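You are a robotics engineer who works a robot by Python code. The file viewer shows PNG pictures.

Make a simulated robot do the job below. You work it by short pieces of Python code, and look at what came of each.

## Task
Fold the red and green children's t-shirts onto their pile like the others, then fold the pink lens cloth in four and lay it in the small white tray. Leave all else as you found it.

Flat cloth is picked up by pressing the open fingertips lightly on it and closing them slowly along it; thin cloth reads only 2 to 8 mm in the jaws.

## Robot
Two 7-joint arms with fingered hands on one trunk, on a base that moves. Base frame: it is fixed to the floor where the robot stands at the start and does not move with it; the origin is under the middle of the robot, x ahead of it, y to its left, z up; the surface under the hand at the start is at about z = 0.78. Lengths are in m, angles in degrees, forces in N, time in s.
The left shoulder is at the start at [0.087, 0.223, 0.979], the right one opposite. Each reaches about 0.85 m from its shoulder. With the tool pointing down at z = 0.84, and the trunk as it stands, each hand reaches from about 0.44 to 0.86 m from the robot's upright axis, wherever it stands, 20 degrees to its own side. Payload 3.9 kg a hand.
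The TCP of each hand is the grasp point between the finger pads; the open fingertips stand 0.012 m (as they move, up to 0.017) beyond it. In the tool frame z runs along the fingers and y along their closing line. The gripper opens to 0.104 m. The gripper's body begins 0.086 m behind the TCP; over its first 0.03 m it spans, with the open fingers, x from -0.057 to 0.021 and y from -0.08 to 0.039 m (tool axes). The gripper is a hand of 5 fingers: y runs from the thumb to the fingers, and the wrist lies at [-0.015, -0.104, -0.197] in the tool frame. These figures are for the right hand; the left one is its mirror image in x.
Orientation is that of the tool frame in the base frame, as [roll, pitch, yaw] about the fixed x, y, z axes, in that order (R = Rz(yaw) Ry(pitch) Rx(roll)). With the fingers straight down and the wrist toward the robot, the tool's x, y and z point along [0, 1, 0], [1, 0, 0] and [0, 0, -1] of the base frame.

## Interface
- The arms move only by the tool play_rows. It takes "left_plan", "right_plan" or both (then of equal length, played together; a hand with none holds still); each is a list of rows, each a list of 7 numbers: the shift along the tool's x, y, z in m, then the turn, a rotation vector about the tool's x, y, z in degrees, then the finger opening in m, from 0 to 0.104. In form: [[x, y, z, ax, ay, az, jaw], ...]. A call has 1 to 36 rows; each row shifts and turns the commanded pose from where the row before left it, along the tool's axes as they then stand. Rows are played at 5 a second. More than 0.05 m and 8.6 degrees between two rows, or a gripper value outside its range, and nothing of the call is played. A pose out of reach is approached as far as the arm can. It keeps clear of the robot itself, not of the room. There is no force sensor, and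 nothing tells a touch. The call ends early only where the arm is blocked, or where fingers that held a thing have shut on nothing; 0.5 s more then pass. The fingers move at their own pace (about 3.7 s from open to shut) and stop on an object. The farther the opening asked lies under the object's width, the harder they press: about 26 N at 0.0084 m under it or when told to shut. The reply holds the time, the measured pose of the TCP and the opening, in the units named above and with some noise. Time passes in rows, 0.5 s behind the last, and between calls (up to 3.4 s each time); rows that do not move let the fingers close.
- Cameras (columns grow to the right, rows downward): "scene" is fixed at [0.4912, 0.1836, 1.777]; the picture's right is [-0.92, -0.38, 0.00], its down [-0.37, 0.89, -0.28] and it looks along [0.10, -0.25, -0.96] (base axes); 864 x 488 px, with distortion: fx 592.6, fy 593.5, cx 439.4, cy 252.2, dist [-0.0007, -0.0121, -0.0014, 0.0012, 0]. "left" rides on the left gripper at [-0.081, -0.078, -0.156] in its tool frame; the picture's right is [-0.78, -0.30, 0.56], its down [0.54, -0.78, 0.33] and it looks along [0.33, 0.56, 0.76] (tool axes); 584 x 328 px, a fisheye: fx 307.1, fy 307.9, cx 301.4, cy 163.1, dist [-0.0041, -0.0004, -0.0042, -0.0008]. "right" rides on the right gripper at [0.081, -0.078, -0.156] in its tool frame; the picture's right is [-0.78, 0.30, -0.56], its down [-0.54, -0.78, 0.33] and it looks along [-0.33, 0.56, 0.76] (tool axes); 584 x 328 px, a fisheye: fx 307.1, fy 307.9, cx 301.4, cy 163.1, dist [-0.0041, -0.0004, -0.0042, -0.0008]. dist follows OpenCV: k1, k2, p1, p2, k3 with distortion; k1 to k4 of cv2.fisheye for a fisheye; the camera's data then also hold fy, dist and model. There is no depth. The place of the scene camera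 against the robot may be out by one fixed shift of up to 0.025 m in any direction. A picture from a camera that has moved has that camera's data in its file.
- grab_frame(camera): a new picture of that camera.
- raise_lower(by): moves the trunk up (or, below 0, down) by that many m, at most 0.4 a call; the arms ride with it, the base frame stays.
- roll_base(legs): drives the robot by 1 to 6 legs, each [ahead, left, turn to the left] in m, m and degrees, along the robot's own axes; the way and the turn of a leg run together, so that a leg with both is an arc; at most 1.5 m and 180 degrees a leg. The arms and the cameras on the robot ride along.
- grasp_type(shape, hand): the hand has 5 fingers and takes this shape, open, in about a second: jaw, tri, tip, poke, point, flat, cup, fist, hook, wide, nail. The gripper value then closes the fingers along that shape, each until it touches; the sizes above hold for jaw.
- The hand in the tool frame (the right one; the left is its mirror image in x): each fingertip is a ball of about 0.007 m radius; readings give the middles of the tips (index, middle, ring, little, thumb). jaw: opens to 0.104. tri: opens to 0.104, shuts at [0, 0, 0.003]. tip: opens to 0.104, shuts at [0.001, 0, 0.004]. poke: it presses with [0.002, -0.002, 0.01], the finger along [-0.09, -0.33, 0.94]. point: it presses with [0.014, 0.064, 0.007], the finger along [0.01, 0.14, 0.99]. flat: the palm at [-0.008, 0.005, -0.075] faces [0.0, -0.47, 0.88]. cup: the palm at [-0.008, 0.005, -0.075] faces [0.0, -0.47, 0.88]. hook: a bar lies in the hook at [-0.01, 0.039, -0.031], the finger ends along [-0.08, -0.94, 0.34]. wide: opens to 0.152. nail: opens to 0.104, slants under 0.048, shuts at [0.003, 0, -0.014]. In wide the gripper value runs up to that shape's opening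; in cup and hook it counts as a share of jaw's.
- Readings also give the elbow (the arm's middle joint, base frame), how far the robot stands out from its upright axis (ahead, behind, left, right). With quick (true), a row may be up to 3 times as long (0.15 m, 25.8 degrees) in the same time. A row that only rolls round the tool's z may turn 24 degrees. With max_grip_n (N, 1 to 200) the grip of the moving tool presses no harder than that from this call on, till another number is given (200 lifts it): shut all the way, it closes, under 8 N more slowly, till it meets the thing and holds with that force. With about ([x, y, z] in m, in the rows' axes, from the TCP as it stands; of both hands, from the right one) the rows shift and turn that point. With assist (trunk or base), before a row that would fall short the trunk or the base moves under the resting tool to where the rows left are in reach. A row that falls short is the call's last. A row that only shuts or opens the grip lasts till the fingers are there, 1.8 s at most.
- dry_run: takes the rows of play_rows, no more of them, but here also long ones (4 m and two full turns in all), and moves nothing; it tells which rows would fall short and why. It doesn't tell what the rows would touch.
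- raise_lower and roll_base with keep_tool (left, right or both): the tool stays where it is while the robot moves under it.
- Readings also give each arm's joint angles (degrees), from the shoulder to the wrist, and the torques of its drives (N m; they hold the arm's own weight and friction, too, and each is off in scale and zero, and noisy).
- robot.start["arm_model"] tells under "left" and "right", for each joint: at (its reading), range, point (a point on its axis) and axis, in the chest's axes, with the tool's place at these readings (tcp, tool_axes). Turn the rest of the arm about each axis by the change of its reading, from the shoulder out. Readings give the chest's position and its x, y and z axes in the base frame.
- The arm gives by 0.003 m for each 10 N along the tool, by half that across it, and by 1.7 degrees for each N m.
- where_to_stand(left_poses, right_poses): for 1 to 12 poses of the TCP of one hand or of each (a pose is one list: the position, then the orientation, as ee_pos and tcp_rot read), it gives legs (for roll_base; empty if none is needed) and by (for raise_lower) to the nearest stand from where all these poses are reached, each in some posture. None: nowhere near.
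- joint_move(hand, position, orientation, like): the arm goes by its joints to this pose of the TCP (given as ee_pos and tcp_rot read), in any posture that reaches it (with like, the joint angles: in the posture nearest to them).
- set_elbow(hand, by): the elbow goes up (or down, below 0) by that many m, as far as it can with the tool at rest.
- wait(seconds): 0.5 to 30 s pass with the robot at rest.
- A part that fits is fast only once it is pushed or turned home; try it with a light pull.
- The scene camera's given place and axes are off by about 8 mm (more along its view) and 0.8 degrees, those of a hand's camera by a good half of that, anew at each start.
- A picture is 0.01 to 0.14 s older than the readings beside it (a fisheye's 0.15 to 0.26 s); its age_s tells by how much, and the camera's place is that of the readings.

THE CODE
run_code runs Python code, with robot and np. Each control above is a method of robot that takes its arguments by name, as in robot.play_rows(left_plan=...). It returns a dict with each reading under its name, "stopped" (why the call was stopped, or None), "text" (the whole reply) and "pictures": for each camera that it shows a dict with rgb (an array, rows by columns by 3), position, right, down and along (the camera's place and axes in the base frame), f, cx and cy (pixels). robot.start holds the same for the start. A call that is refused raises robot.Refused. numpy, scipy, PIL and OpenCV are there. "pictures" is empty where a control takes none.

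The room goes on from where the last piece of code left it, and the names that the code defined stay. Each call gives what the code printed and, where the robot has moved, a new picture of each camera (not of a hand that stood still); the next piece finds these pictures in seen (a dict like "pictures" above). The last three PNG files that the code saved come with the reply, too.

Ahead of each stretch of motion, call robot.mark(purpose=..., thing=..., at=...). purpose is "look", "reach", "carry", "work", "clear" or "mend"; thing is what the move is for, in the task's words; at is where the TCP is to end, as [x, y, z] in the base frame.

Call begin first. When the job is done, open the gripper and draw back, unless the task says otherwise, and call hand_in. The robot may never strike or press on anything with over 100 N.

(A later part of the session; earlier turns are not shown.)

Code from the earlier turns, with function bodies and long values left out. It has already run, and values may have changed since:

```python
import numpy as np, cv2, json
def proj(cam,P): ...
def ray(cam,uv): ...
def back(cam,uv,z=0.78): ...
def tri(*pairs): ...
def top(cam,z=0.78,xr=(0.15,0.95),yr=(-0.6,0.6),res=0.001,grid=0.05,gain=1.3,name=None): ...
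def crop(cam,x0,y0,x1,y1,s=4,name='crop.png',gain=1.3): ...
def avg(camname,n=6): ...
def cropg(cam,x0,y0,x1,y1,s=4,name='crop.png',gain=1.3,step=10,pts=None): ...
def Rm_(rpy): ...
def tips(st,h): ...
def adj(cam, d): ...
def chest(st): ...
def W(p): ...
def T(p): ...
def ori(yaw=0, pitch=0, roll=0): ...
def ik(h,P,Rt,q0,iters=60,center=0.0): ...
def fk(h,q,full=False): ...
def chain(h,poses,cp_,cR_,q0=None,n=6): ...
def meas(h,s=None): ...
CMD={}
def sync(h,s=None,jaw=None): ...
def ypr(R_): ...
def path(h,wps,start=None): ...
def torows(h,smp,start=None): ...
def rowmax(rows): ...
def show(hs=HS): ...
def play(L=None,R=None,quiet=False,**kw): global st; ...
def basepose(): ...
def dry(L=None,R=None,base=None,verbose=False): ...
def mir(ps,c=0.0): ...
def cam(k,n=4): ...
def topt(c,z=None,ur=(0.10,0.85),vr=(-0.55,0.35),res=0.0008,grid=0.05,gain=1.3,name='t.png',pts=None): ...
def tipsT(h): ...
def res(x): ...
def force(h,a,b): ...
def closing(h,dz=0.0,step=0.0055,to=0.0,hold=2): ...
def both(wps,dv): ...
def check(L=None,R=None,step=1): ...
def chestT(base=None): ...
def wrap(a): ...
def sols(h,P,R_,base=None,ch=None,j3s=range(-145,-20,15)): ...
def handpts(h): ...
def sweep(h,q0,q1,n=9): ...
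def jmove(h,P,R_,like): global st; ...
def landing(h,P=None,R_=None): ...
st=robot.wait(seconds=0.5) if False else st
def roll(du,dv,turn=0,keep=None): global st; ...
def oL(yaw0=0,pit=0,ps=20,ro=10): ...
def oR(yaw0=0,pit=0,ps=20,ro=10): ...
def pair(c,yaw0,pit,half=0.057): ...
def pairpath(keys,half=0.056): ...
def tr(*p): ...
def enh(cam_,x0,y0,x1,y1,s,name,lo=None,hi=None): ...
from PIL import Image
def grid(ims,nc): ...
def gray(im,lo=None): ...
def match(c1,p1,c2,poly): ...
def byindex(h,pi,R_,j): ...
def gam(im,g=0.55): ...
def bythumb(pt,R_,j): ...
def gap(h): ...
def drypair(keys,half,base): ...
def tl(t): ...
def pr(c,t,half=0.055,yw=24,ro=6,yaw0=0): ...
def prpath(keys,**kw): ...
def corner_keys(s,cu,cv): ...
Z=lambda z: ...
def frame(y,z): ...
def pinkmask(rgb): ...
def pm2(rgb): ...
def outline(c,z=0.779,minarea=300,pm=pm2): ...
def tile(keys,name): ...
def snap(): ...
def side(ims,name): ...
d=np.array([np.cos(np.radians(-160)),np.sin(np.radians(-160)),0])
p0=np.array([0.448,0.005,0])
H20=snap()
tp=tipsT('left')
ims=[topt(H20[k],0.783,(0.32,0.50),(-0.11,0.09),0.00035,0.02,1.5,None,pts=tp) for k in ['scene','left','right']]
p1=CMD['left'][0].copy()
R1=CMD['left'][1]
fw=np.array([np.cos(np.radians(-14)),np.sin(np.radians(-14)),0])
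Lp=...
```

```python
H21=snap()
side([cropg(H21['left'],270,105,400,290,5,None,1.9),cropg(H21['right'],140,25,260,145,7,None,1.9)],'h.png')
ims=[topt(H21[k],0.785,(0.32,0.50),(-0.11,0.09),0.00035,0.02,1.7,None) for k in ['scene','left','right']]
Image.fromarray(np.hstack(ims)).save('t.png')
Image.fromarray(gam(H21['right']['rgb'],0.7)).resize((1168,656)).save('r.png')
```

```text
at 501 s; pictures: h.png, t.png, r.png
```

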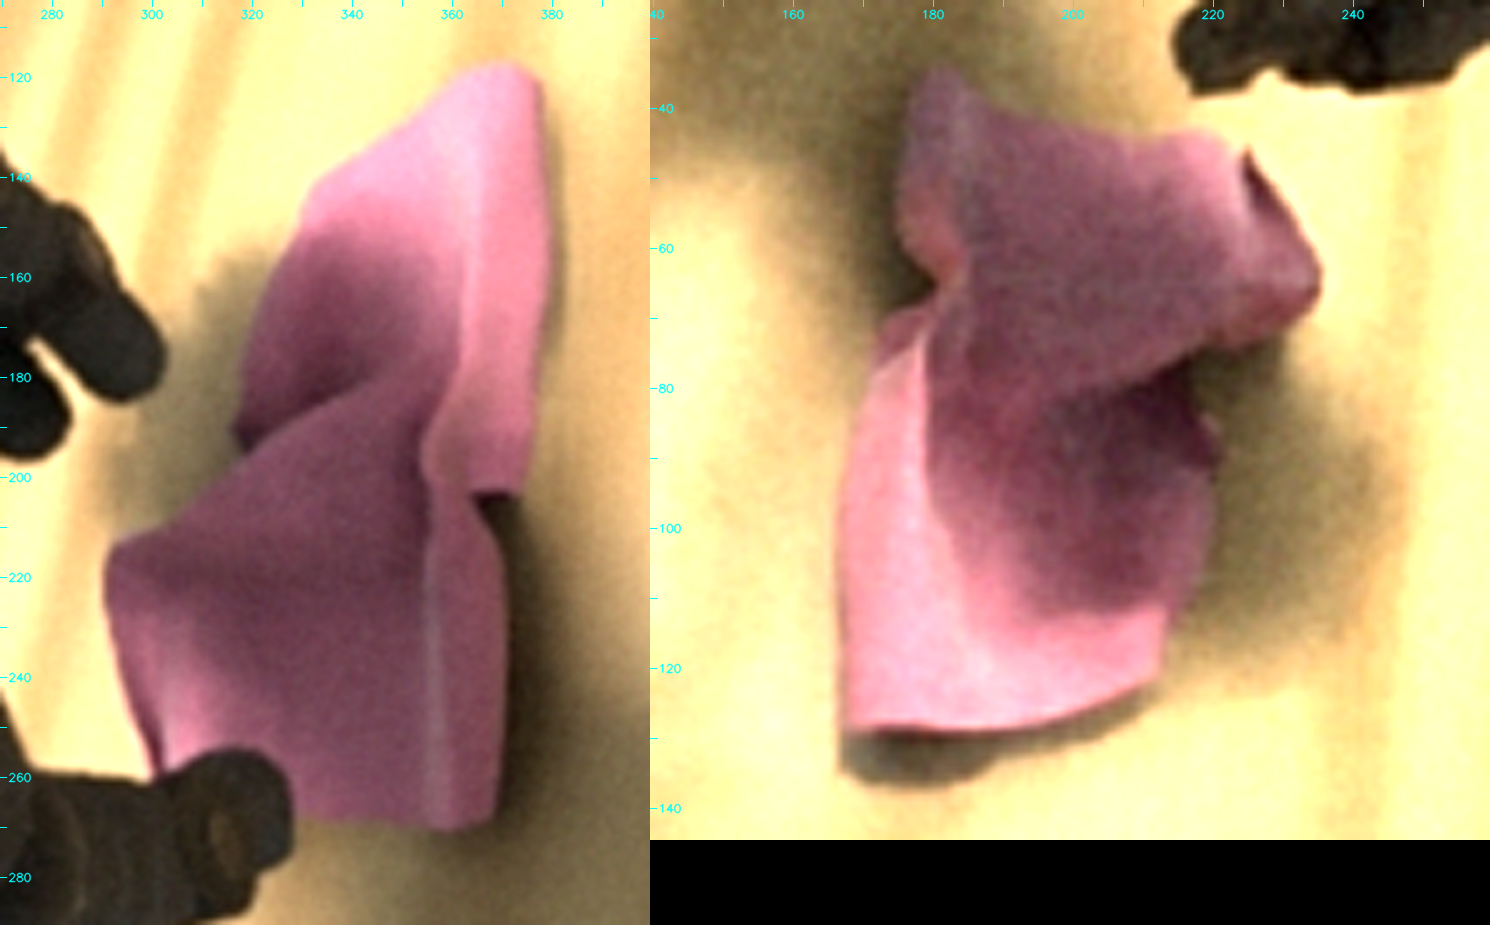

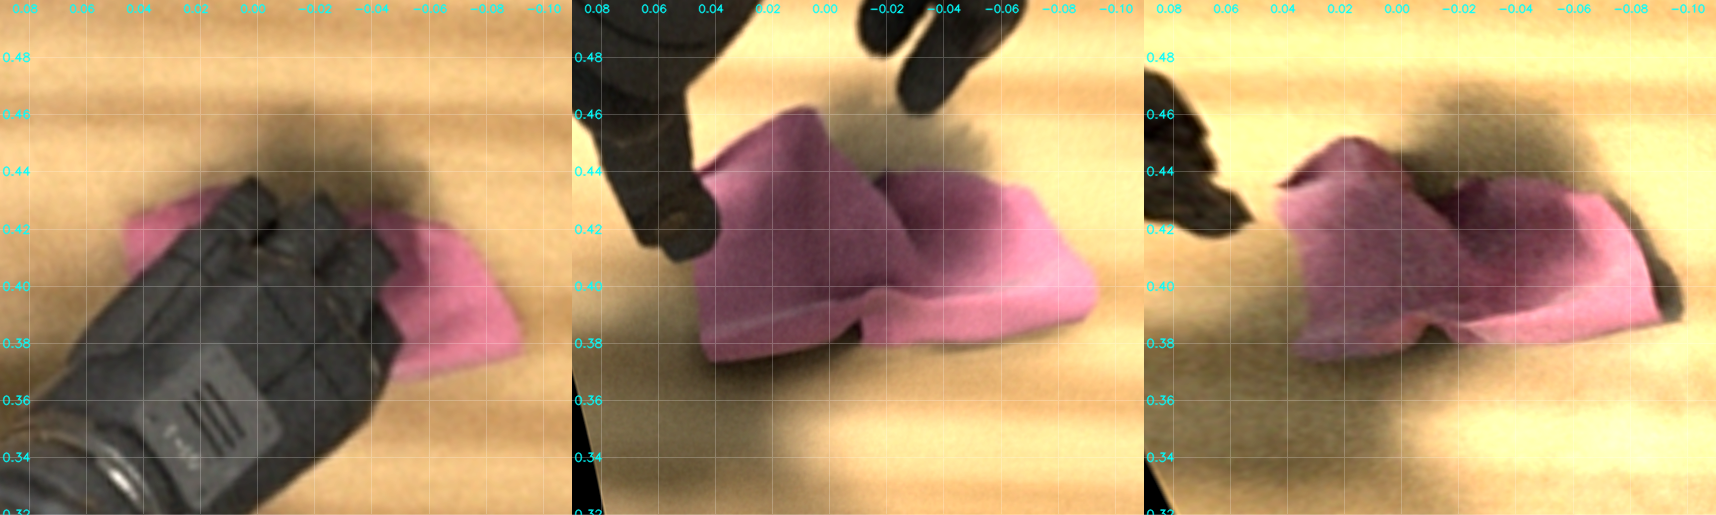

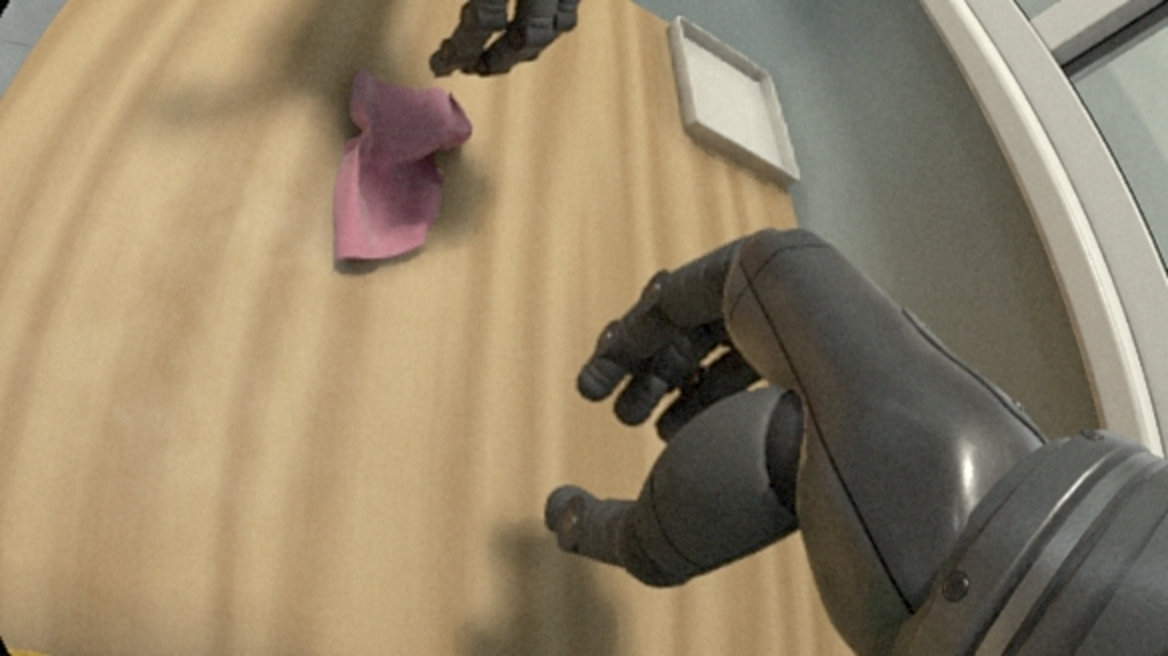

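```python
c=np.array([0.416,-0.010,0])
robot.mark(purpose='reach',thing='pink lens cloth',at=W(c+[0,0,0.791]).tolist())
Lp=path('left',[(6,c+[-0.003,0.003,0.835],ori(-86,1.5,0),0.06),(3,c+[0,0,0.812],ori(-91,1.2,0),0.06)])
if check(Lp): play(Lp)
print(np.round(tipsT('left'),4))
```

```text
dry: every row is in reach
left pos [ 0.4156 -0.01    0.8129] ypr [-91.1   1.3  -0.1] err mm [-0.4  0.   0.9] open 0.0592 q [  83   37 -115  101  101  -27  -35] elbow [0.34 0.35 1.15]
t 503.2 stopped None chest [-0.0005, -0.0279, 1.2006]
[[ 0.4092 -0.0461  0.81  ]
 [ 0.4263 -0.0465  0.8099]
 [ 0.4412 -0.0477  0.8132]
 [ 0.4572 -0.0503  0.8253]
 [ 0.4167  0.0282  0.8093]]
at 503 s; pictures: scene, left
```

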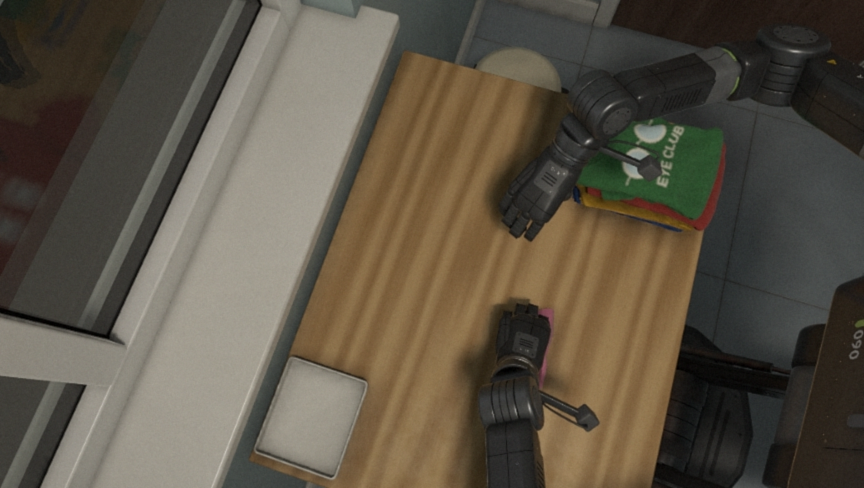

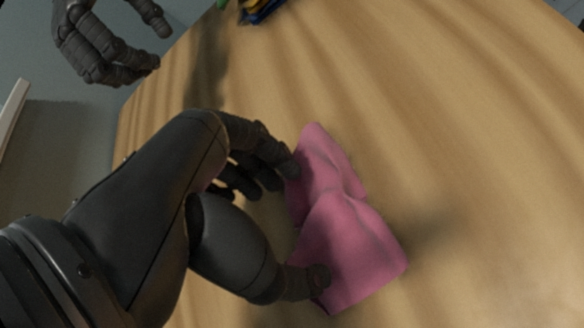

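```python
H22=snap(); tp=tipsT('left')
side([cropg(H22['left'],240,110,400,328,4,None,2.0),cropg(H22['right'],140,25,260,145,7,None,2.0)],'h.png')
ims=[topt(H22[k],0.785,(0.32,0.50),(-0.11,0.09),0.00035,0.02,1.8,None,pts=tp) for k in ['scene','left','right']]
Image.fromarray(np.hstack(ims)).save('t.png')
```

```text
at 503 s; pictures: h.png, t.png
```

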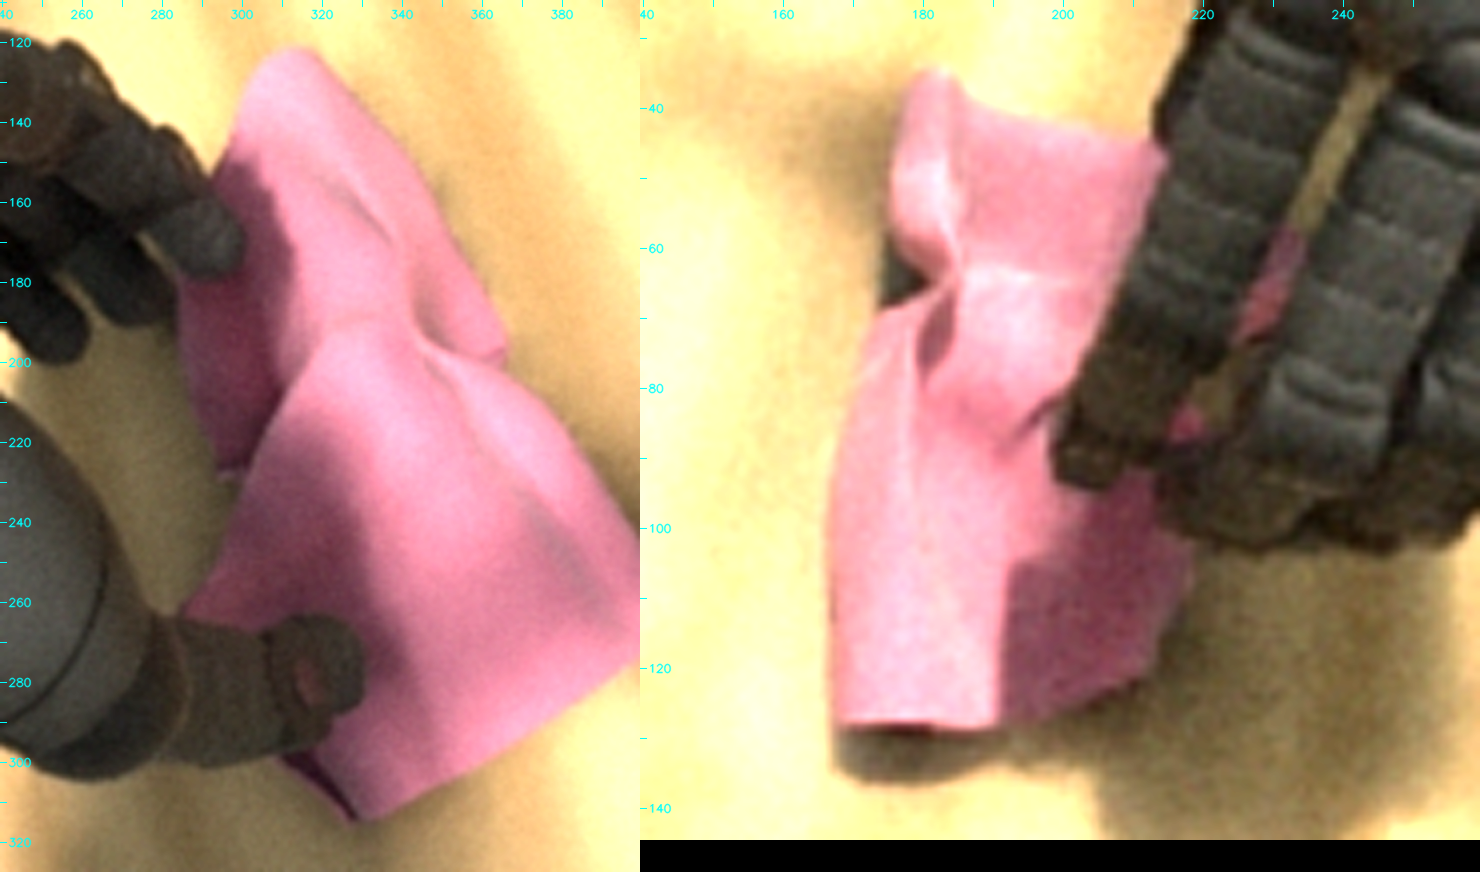

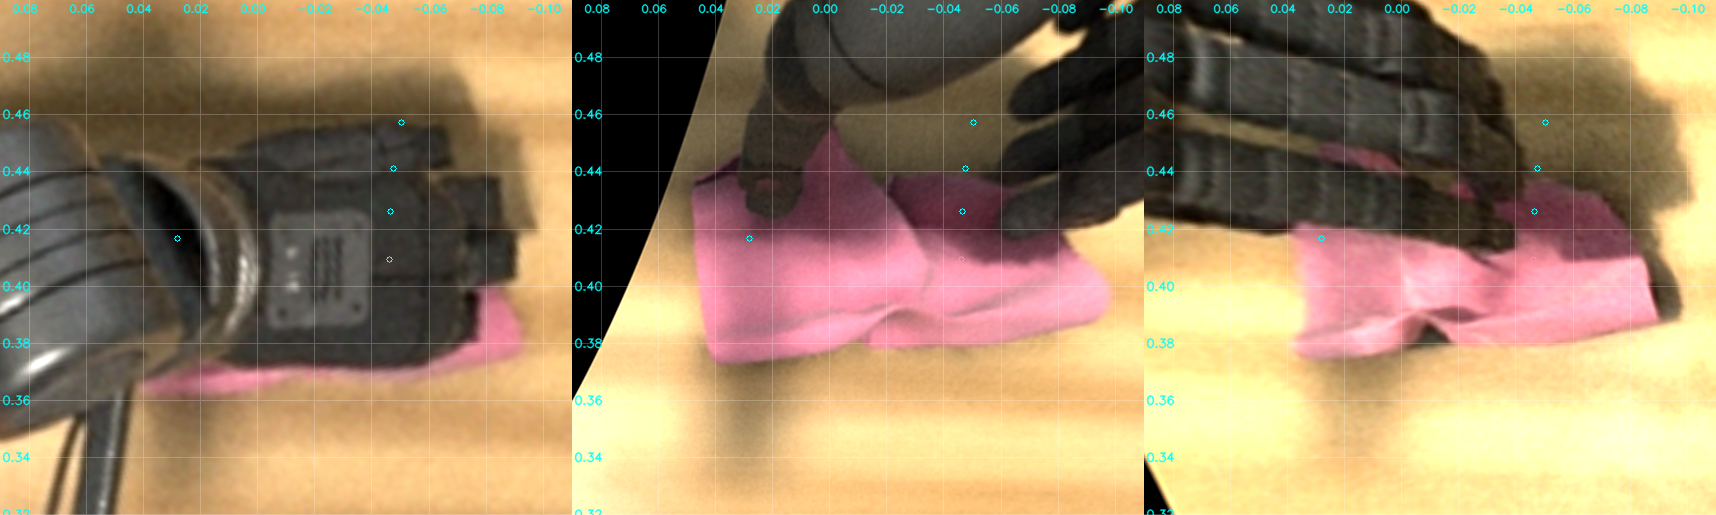

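```python
c=np.array([0.4155,-0.0125,0])
robot.mark(purpose='work',thing='pink lens cloth',at=W(c+[0,0,0.7905]).tolist())
Lp=path('left',[(3,c+[0,0,0.797],ori(-91,1.2,0),0.065),(3,c+[0,0,0.7905],ori(-91,1.2,0),0.065)])
play(Lp); print(np.round(tipsT('left'),4))
```

```text
left pos [ 0.4157 -0.0127  0.7924] ypr [-91.1   1.2   0. ] err mm [ 0.2 -0.2  1.9] open 0.0638 q [  82   35 -117   98  101  -25  -37] elbow [0.34 0.34 1.14]
t 504.8 stopped None chest [-0.0009, -0.028, 1.2004]
[[ 0.4091 -0.0521  0.7888]
 [ 0.4254 -0.0524  0.7888]
 [ 0.4428 -0.0529  0.7931]
 [ 0.457  -0.054   0.8055]
 [ 0.4165  0.0277  0.7895]]
at 505 s; pictures: scene, left
```

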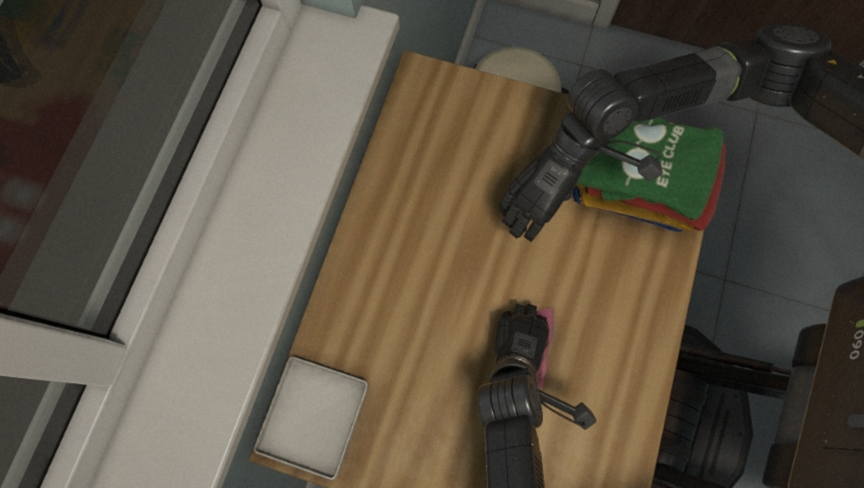

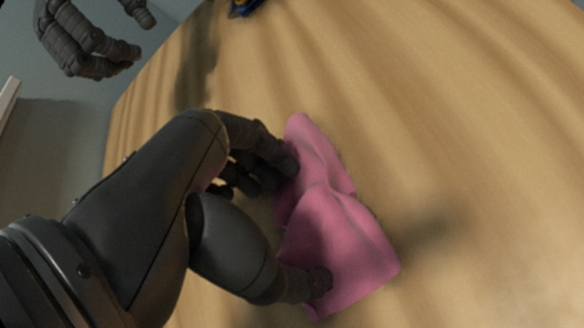

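```python
Lp=path('left',[(1,c+[0,0,0.7888],ori(-91,1.2,0),0.065),(8,c+[0,0,0.7883],ori(-91,1.0,0),0.096)])
play(Lp); print(np.round(tipsT('left'),4))
```

```text
left pos [ 0.4162 -0.0132  0.791 ] ypr [-91.1   0.9   0. ] err mm [ 0.7 -0.7  2.7] open 0.0913 q [  82   34 -117   98  101  -25  -36] elbow [0.34 0.34 1.14]
t 507.3 stopped None chest [-0.001, -0.0281, 1.2004]
[[ 0.4088 -0.0686  0.7879]
 [ 0.4263 -0.0681  0.7886]
 [ 0.4432 -0.0684  0.7907]
 [ 0.4587 -0.0672  0.8087]
 [ 0.4168  0.0429  0.7884]]
at 507 s; pictures: scene, left
```

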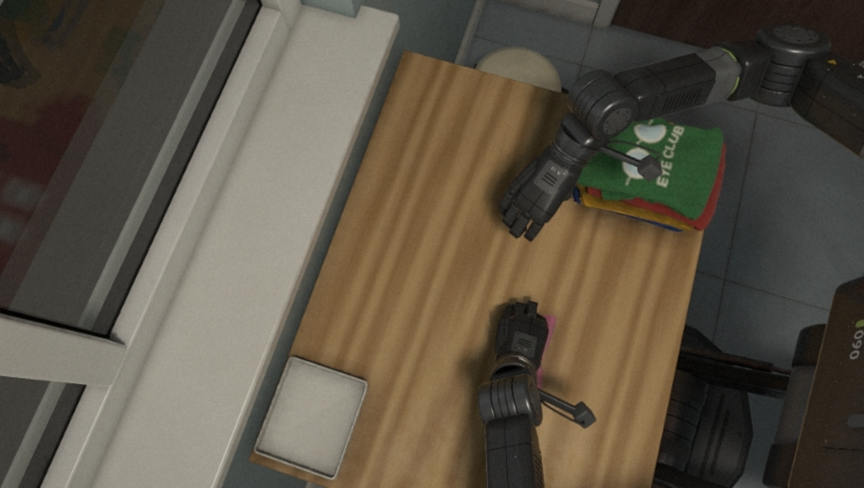

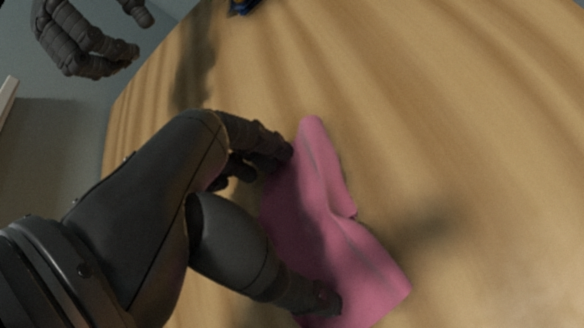

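```python
H23=snap(); tp=tipsT('left')
side([cropg(H23['left'],240,90,420,328,4,None,2.0),cropg(H23['right'],140,20,260,150,7,None,2.0)],'h.png')
ims=[topt(H23[k],0.785,(0.32,0.50),(-0.11,0.09),0.00035,0.02,1.8,None,pts=tp) for k in ['scene','left','right']]
Image.fromarray(np.hstack(ims)).save('t.png')
```

```text
at 508 s; pictures: h.png, t.png
```

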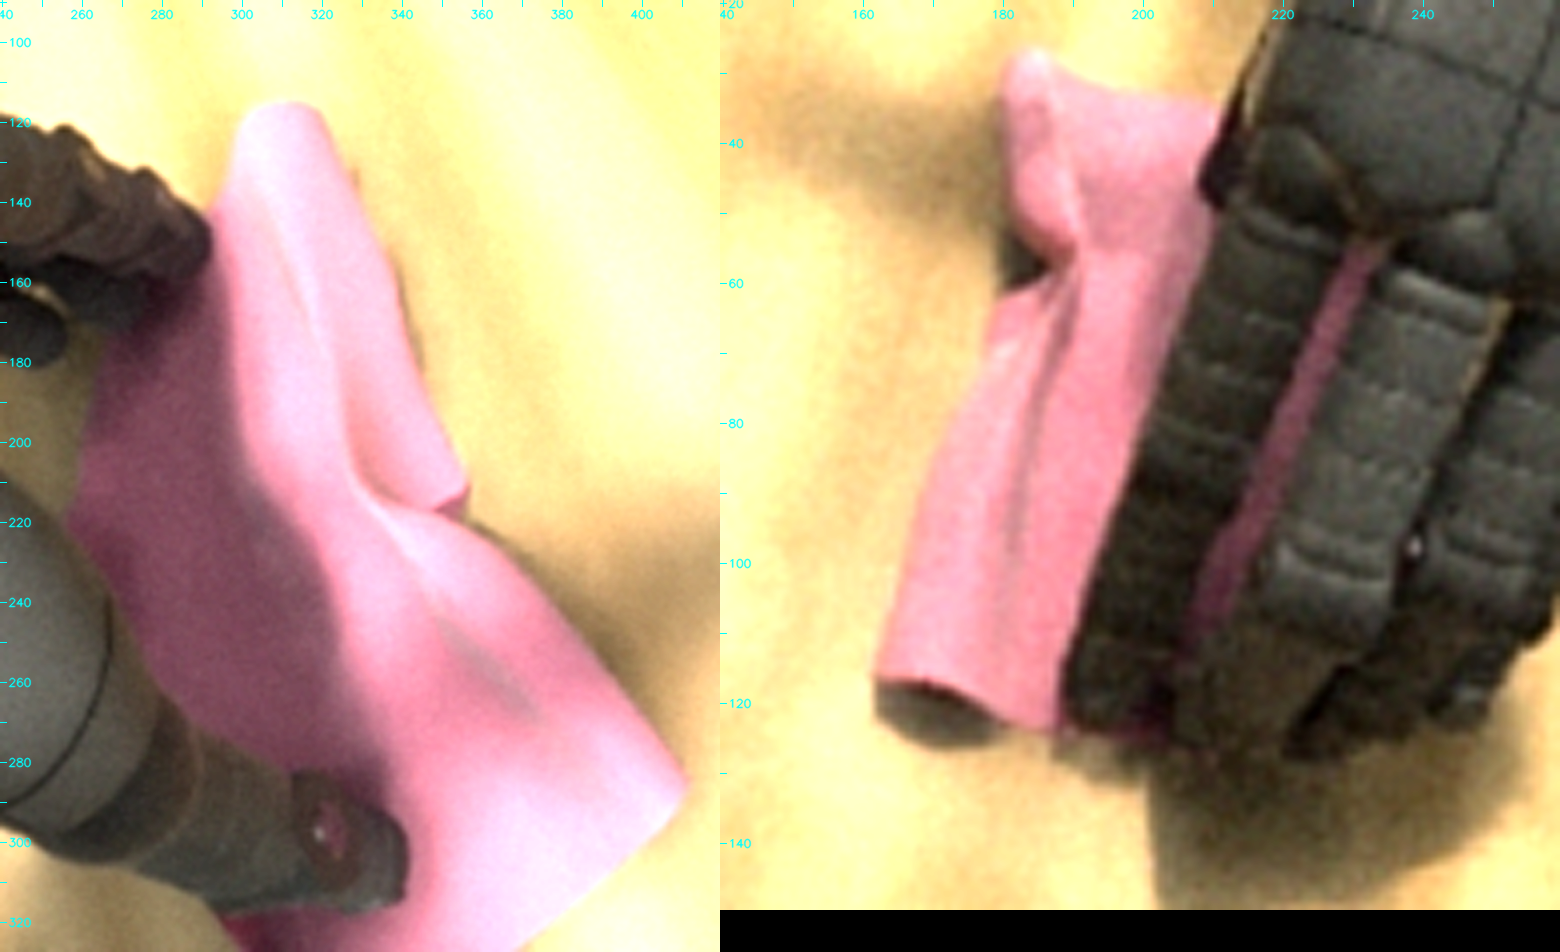

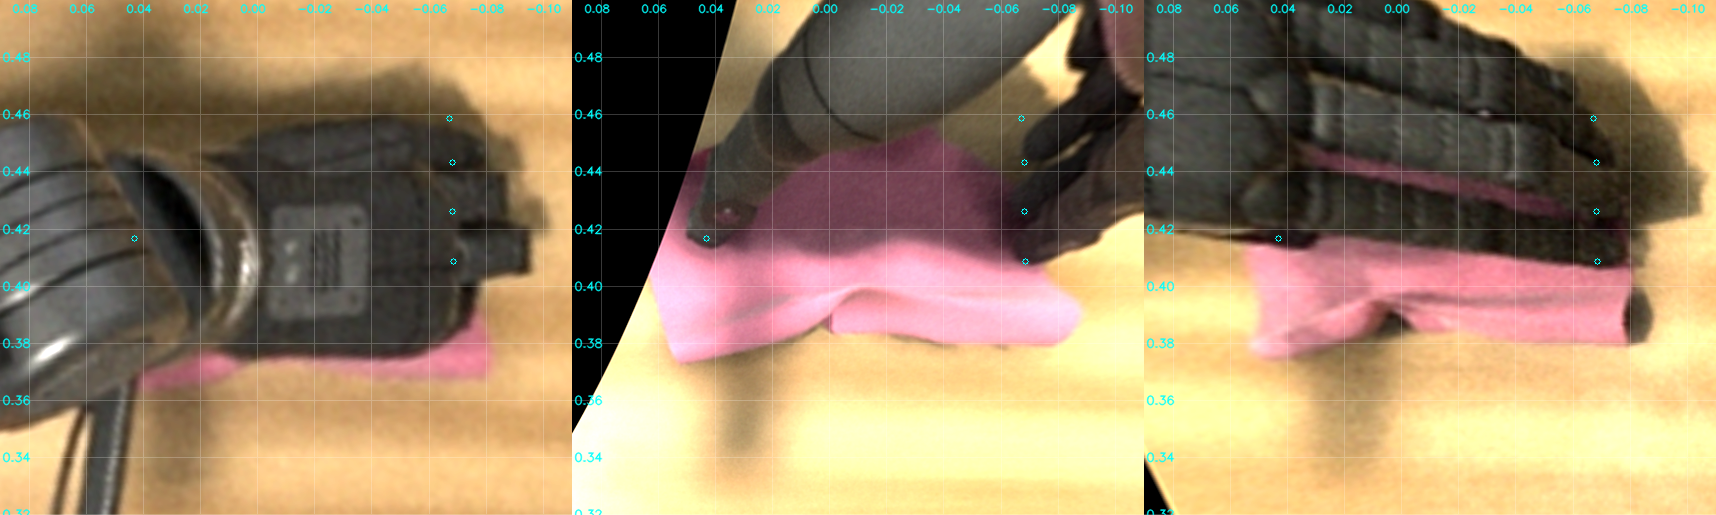

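```python
robot.mark(purpose='reach',thing='pink lens cloth',at=W([0.41,-0.008,0.83]).tolist())
Lp=path('left',[(3,c+[0,0,0.808],ori(-91,1.0,0),0.094),(7,(0.41,-0.008,0.83),ori(-90,1.3,0),0.055)])
play(Lp)
```

```text
left pos [ 0.4098 -0.0078  0.8306] ypr [-90.2   1.3  -0.1] err mm [-0.2  0.2  0.6] open 0.0548 q [  86   38 -116  104   98  -27  -30] elbow [0.34 0.35 1.17]
t 510.2 stopped None chest [-0.0006, -0.0279, 1.2004]
at 510 s; pictures: scene, left
```

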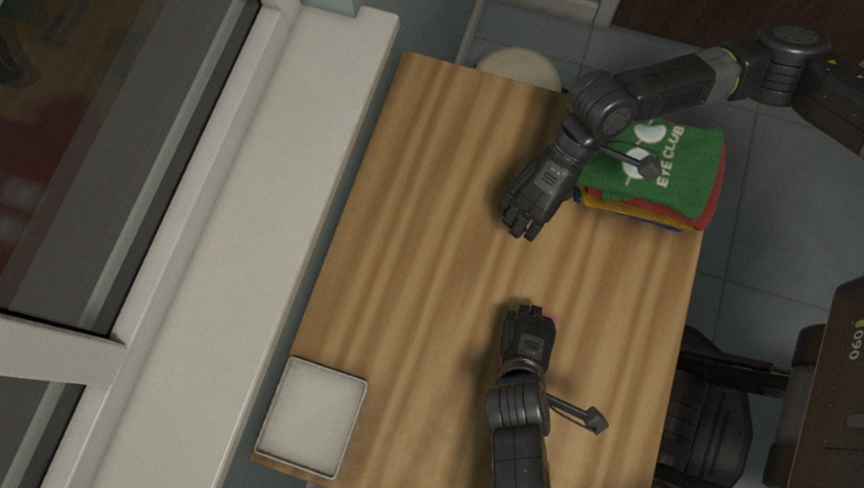

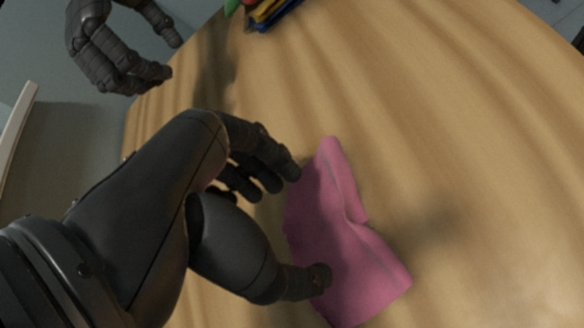

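```python
H24=snap(); tp=tipsT('left')
side([cropg(H24['left'],240,100,420,328,4,None,1.8),cropg(H24['right'],140,20,260,150,7,None,1.8)],'h.png')
ims=[topt(H24[k],0.785,(0.32,0.50),(-0.11,0.09),0.00035,0.02,1.7,None,pts=tp) for k in ['scene','left','right']]
Image.fromarray(np.hstack(ims)).save('t.png')
```

```text
at 510 s; pictures: h.png, t.png
```

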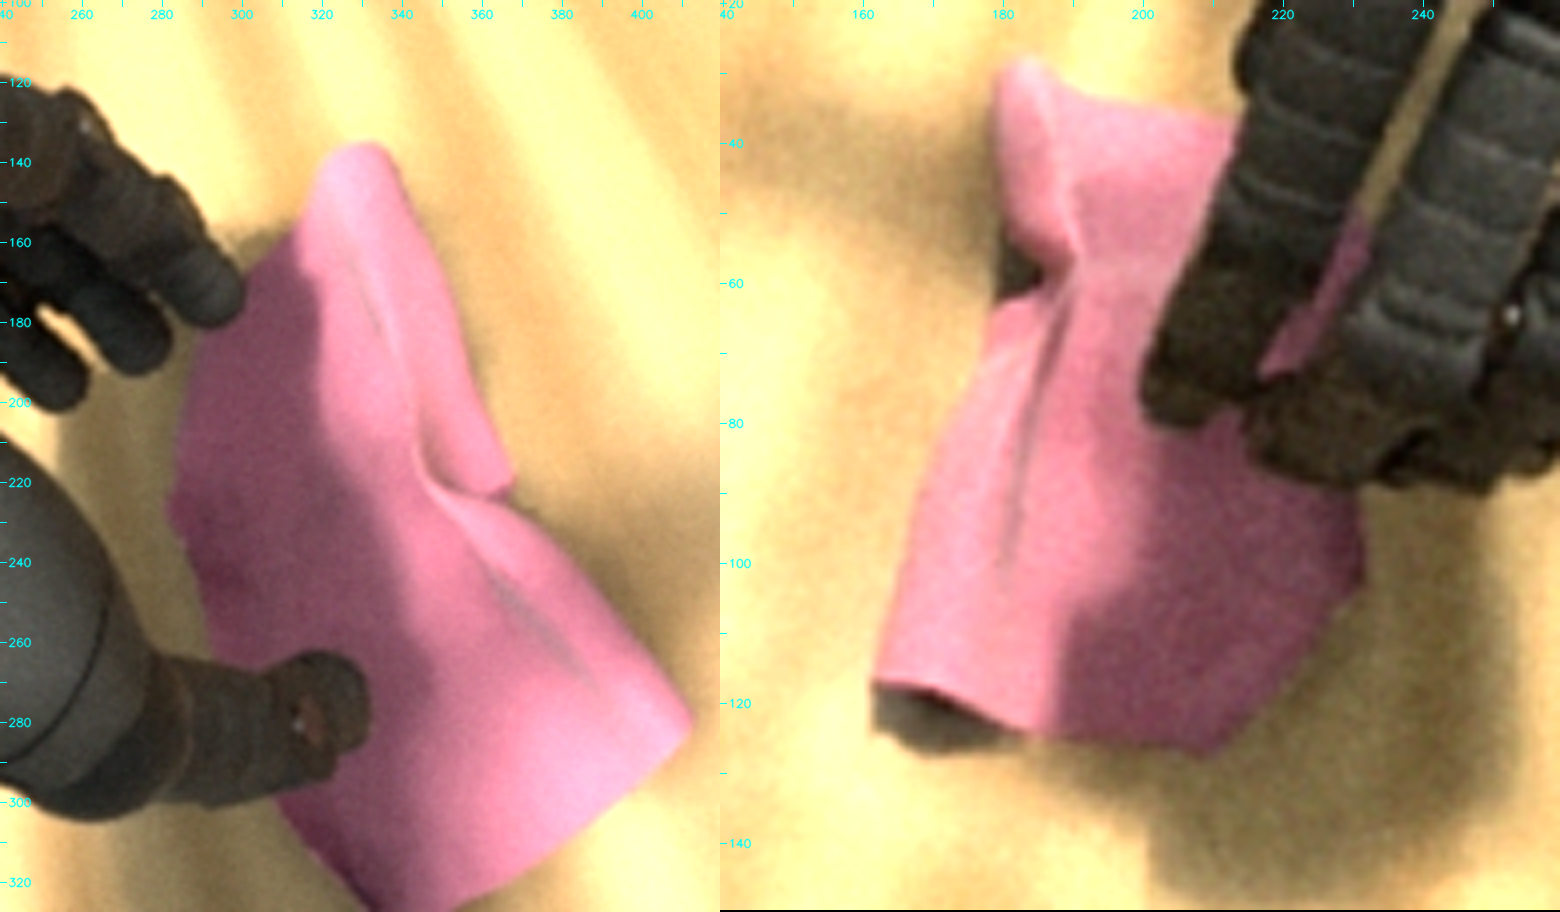

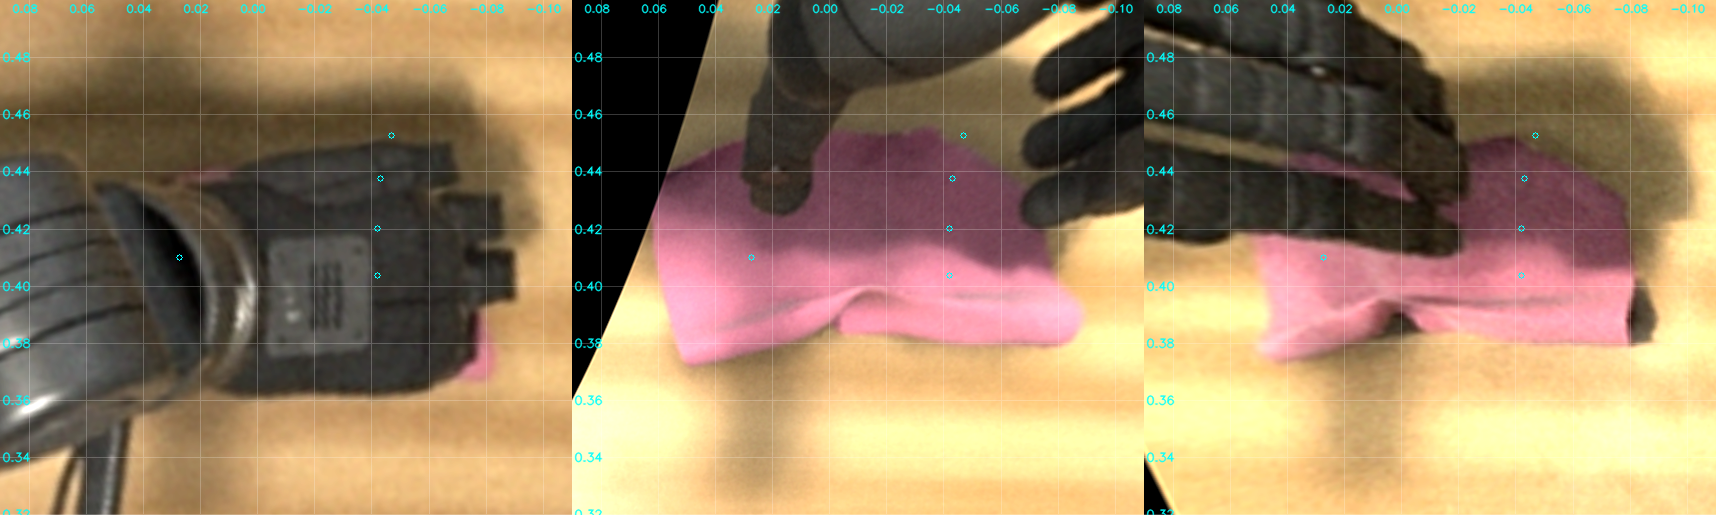

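```python
c=np.array([0.410,-0.0125,0])
robot.mark(purpose='reach',thing='pink lens cloth',at=W(c+[0,0,0.7875]).tolist())
Lp=path('left',[(4,c+[0,0,0.798],ori(-88,0.8,0),0.062),(3,c+[0,0,0.7875],ori(-88,0.8,0),0.062),(1,None,None,None),(9,c+[0,0,0.7875],ori(-88,1.5,0),0.03)])
play(Lp,max_grip_n=14); print(np.round(tipsT('left'),4))
```

```text
left pos [ 0.41   -0.0139  0.7907] ypr [-87.9   1.7   0. ] err mm [-0.  -1.4  3.2] open 0.0238 q [  83   35 -119  100   95  -21  -27] elbow [0.34 0.34 1.15]
t 514.1 stopped None chest [-0.001, -0.028, 1.2008]
[[ 0.4047 -0.0302  0.7896]
 [ 0.4213 -0.0335  0.7876]
 [ 0.4378 -0.0304  0.7914]
 [ 0.4537 -0.0319  0.8033]
 [ 0.4085 -0.0049  0.7899]]
at 514 s; pictures: scene, left
```

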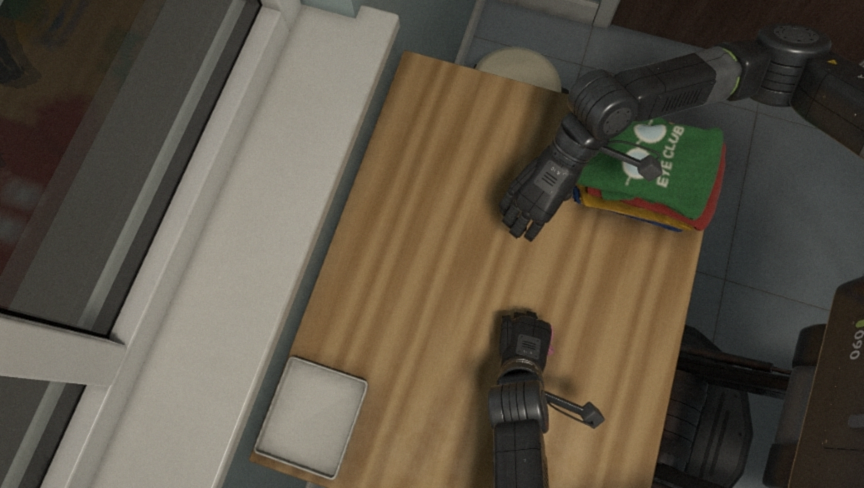

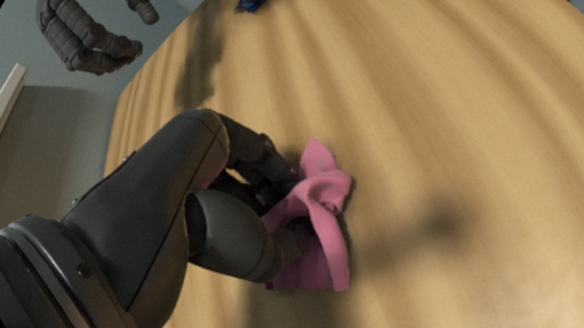

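```python
H25=snap(); tp=tipsT('left')
side([cropg(H25['left'],240,100,420,328,4,None,1.8),cropg(H25['right'],140,20,260,150,7,None,1.8)],'h.png')
ims=[topt(H25[k],0.785,(0.32,0.50),(-0.11,0.09),0.00035,0.02,1.7,None,pts=tp) for k in ['scene','left','right']]
Image.fromarray(np.hstack(ims)).save('t.png')
```

```text
at 515 s; pictures: h.png, t.png
```

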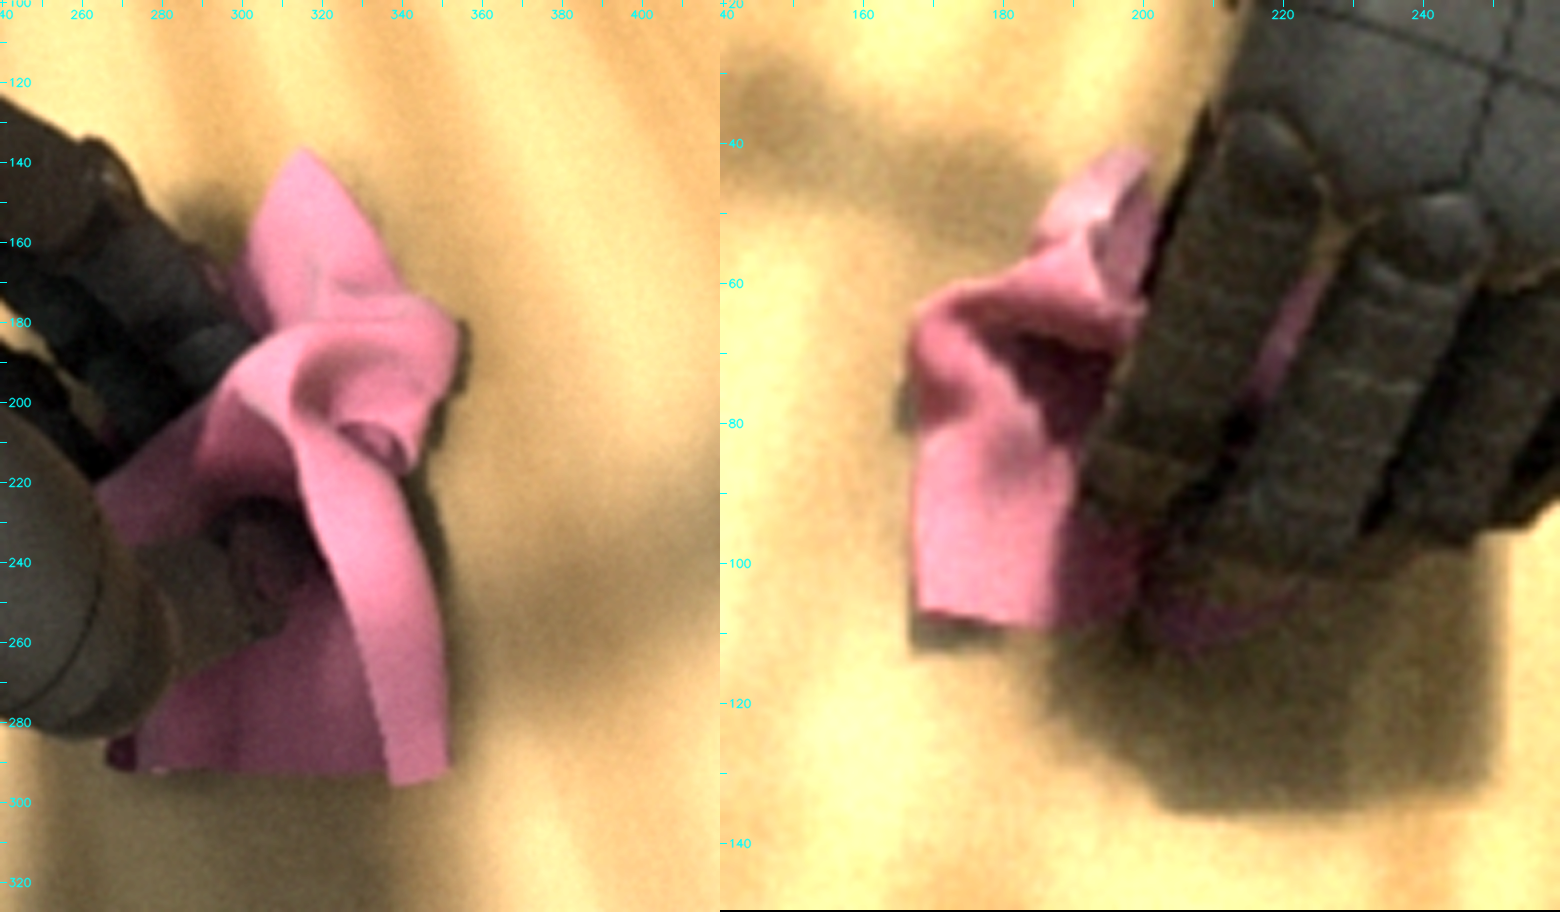

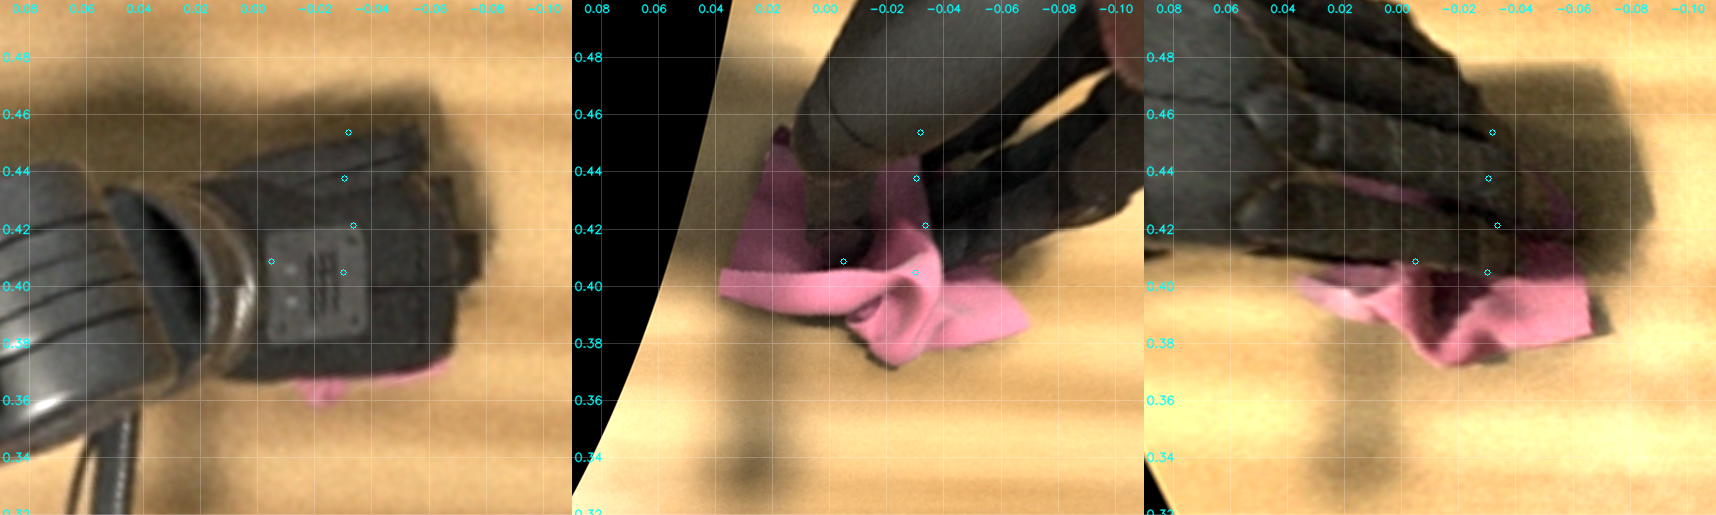

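```python
Lp=path('left',[(6,c+[0,0,0.7882],ori(-88,2.5,0),0.0),(2,None,None,None)])
play(Lp,max_grip_n=14); print(gap('left')[0])
if st['left_opening']>0.005:
    robot.mark(purpose='work',thing='pink lens cloth',at=W([0.425,-0.005,0.868]).tolist())
    Lp=path('left',[(4,c+[0,0,0.808],ori(-88,3,0),0.0),(7,(0.425,-0.005,0.868),ori(-70,8,0),0.0)])
    play(Lp); print(gap('left')[0])
```

```text
left pos [ 0.4105 -0.0133  0.7912] ypr [-87.9   2.7   0.1] err mm [ 0.5 -0.8  3. ] open 0.0102 q [  82   36 -118  100   96  -21  -29] elbow [0.34 0.34 1.15]
t 517.0 stopped None chest [-0.001, -0.0279, 1.2008]
[0.0146 0.0172]
left pos [ 0.4248 -0.0042  0.8688] ypr [-70.1   8.1  -0.1] err mm [-0.2  0.8  0.8] open 0.009 q [  86   46 -113  114   62  -23   17] elbow [0.31 0.39 1.17]
t 519.7 stopped None chest [-0.0011, -0.0274, 1.2015]
[0.0139 0.0151]
at 520 s; pictures: scene, left
```

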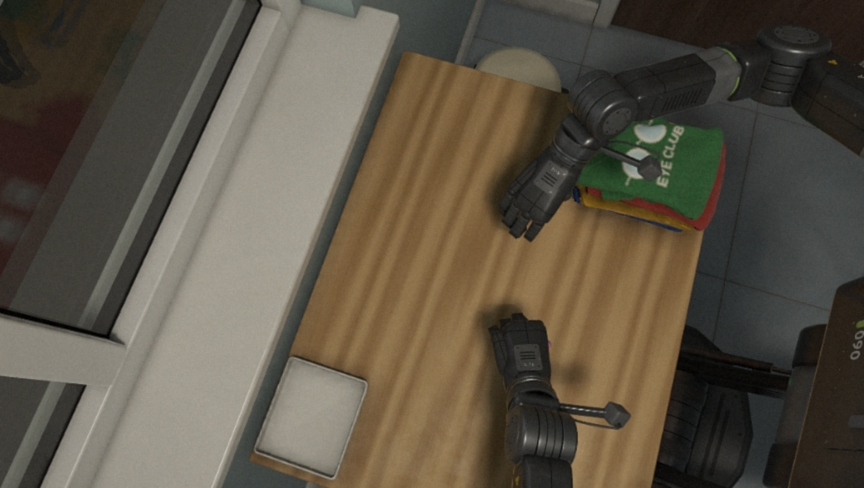

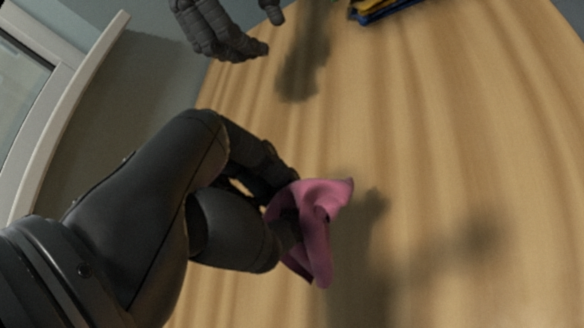

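```python
H26=snap(); tp=tipsT('left')
side([cropg(H26['left'],240,130,420,328,5,None,1.9),cropg(H26['right'],160,0,290,130,7,None,1.9)],'h.png')
```

```text
at 520 s; pictures: h.png
```

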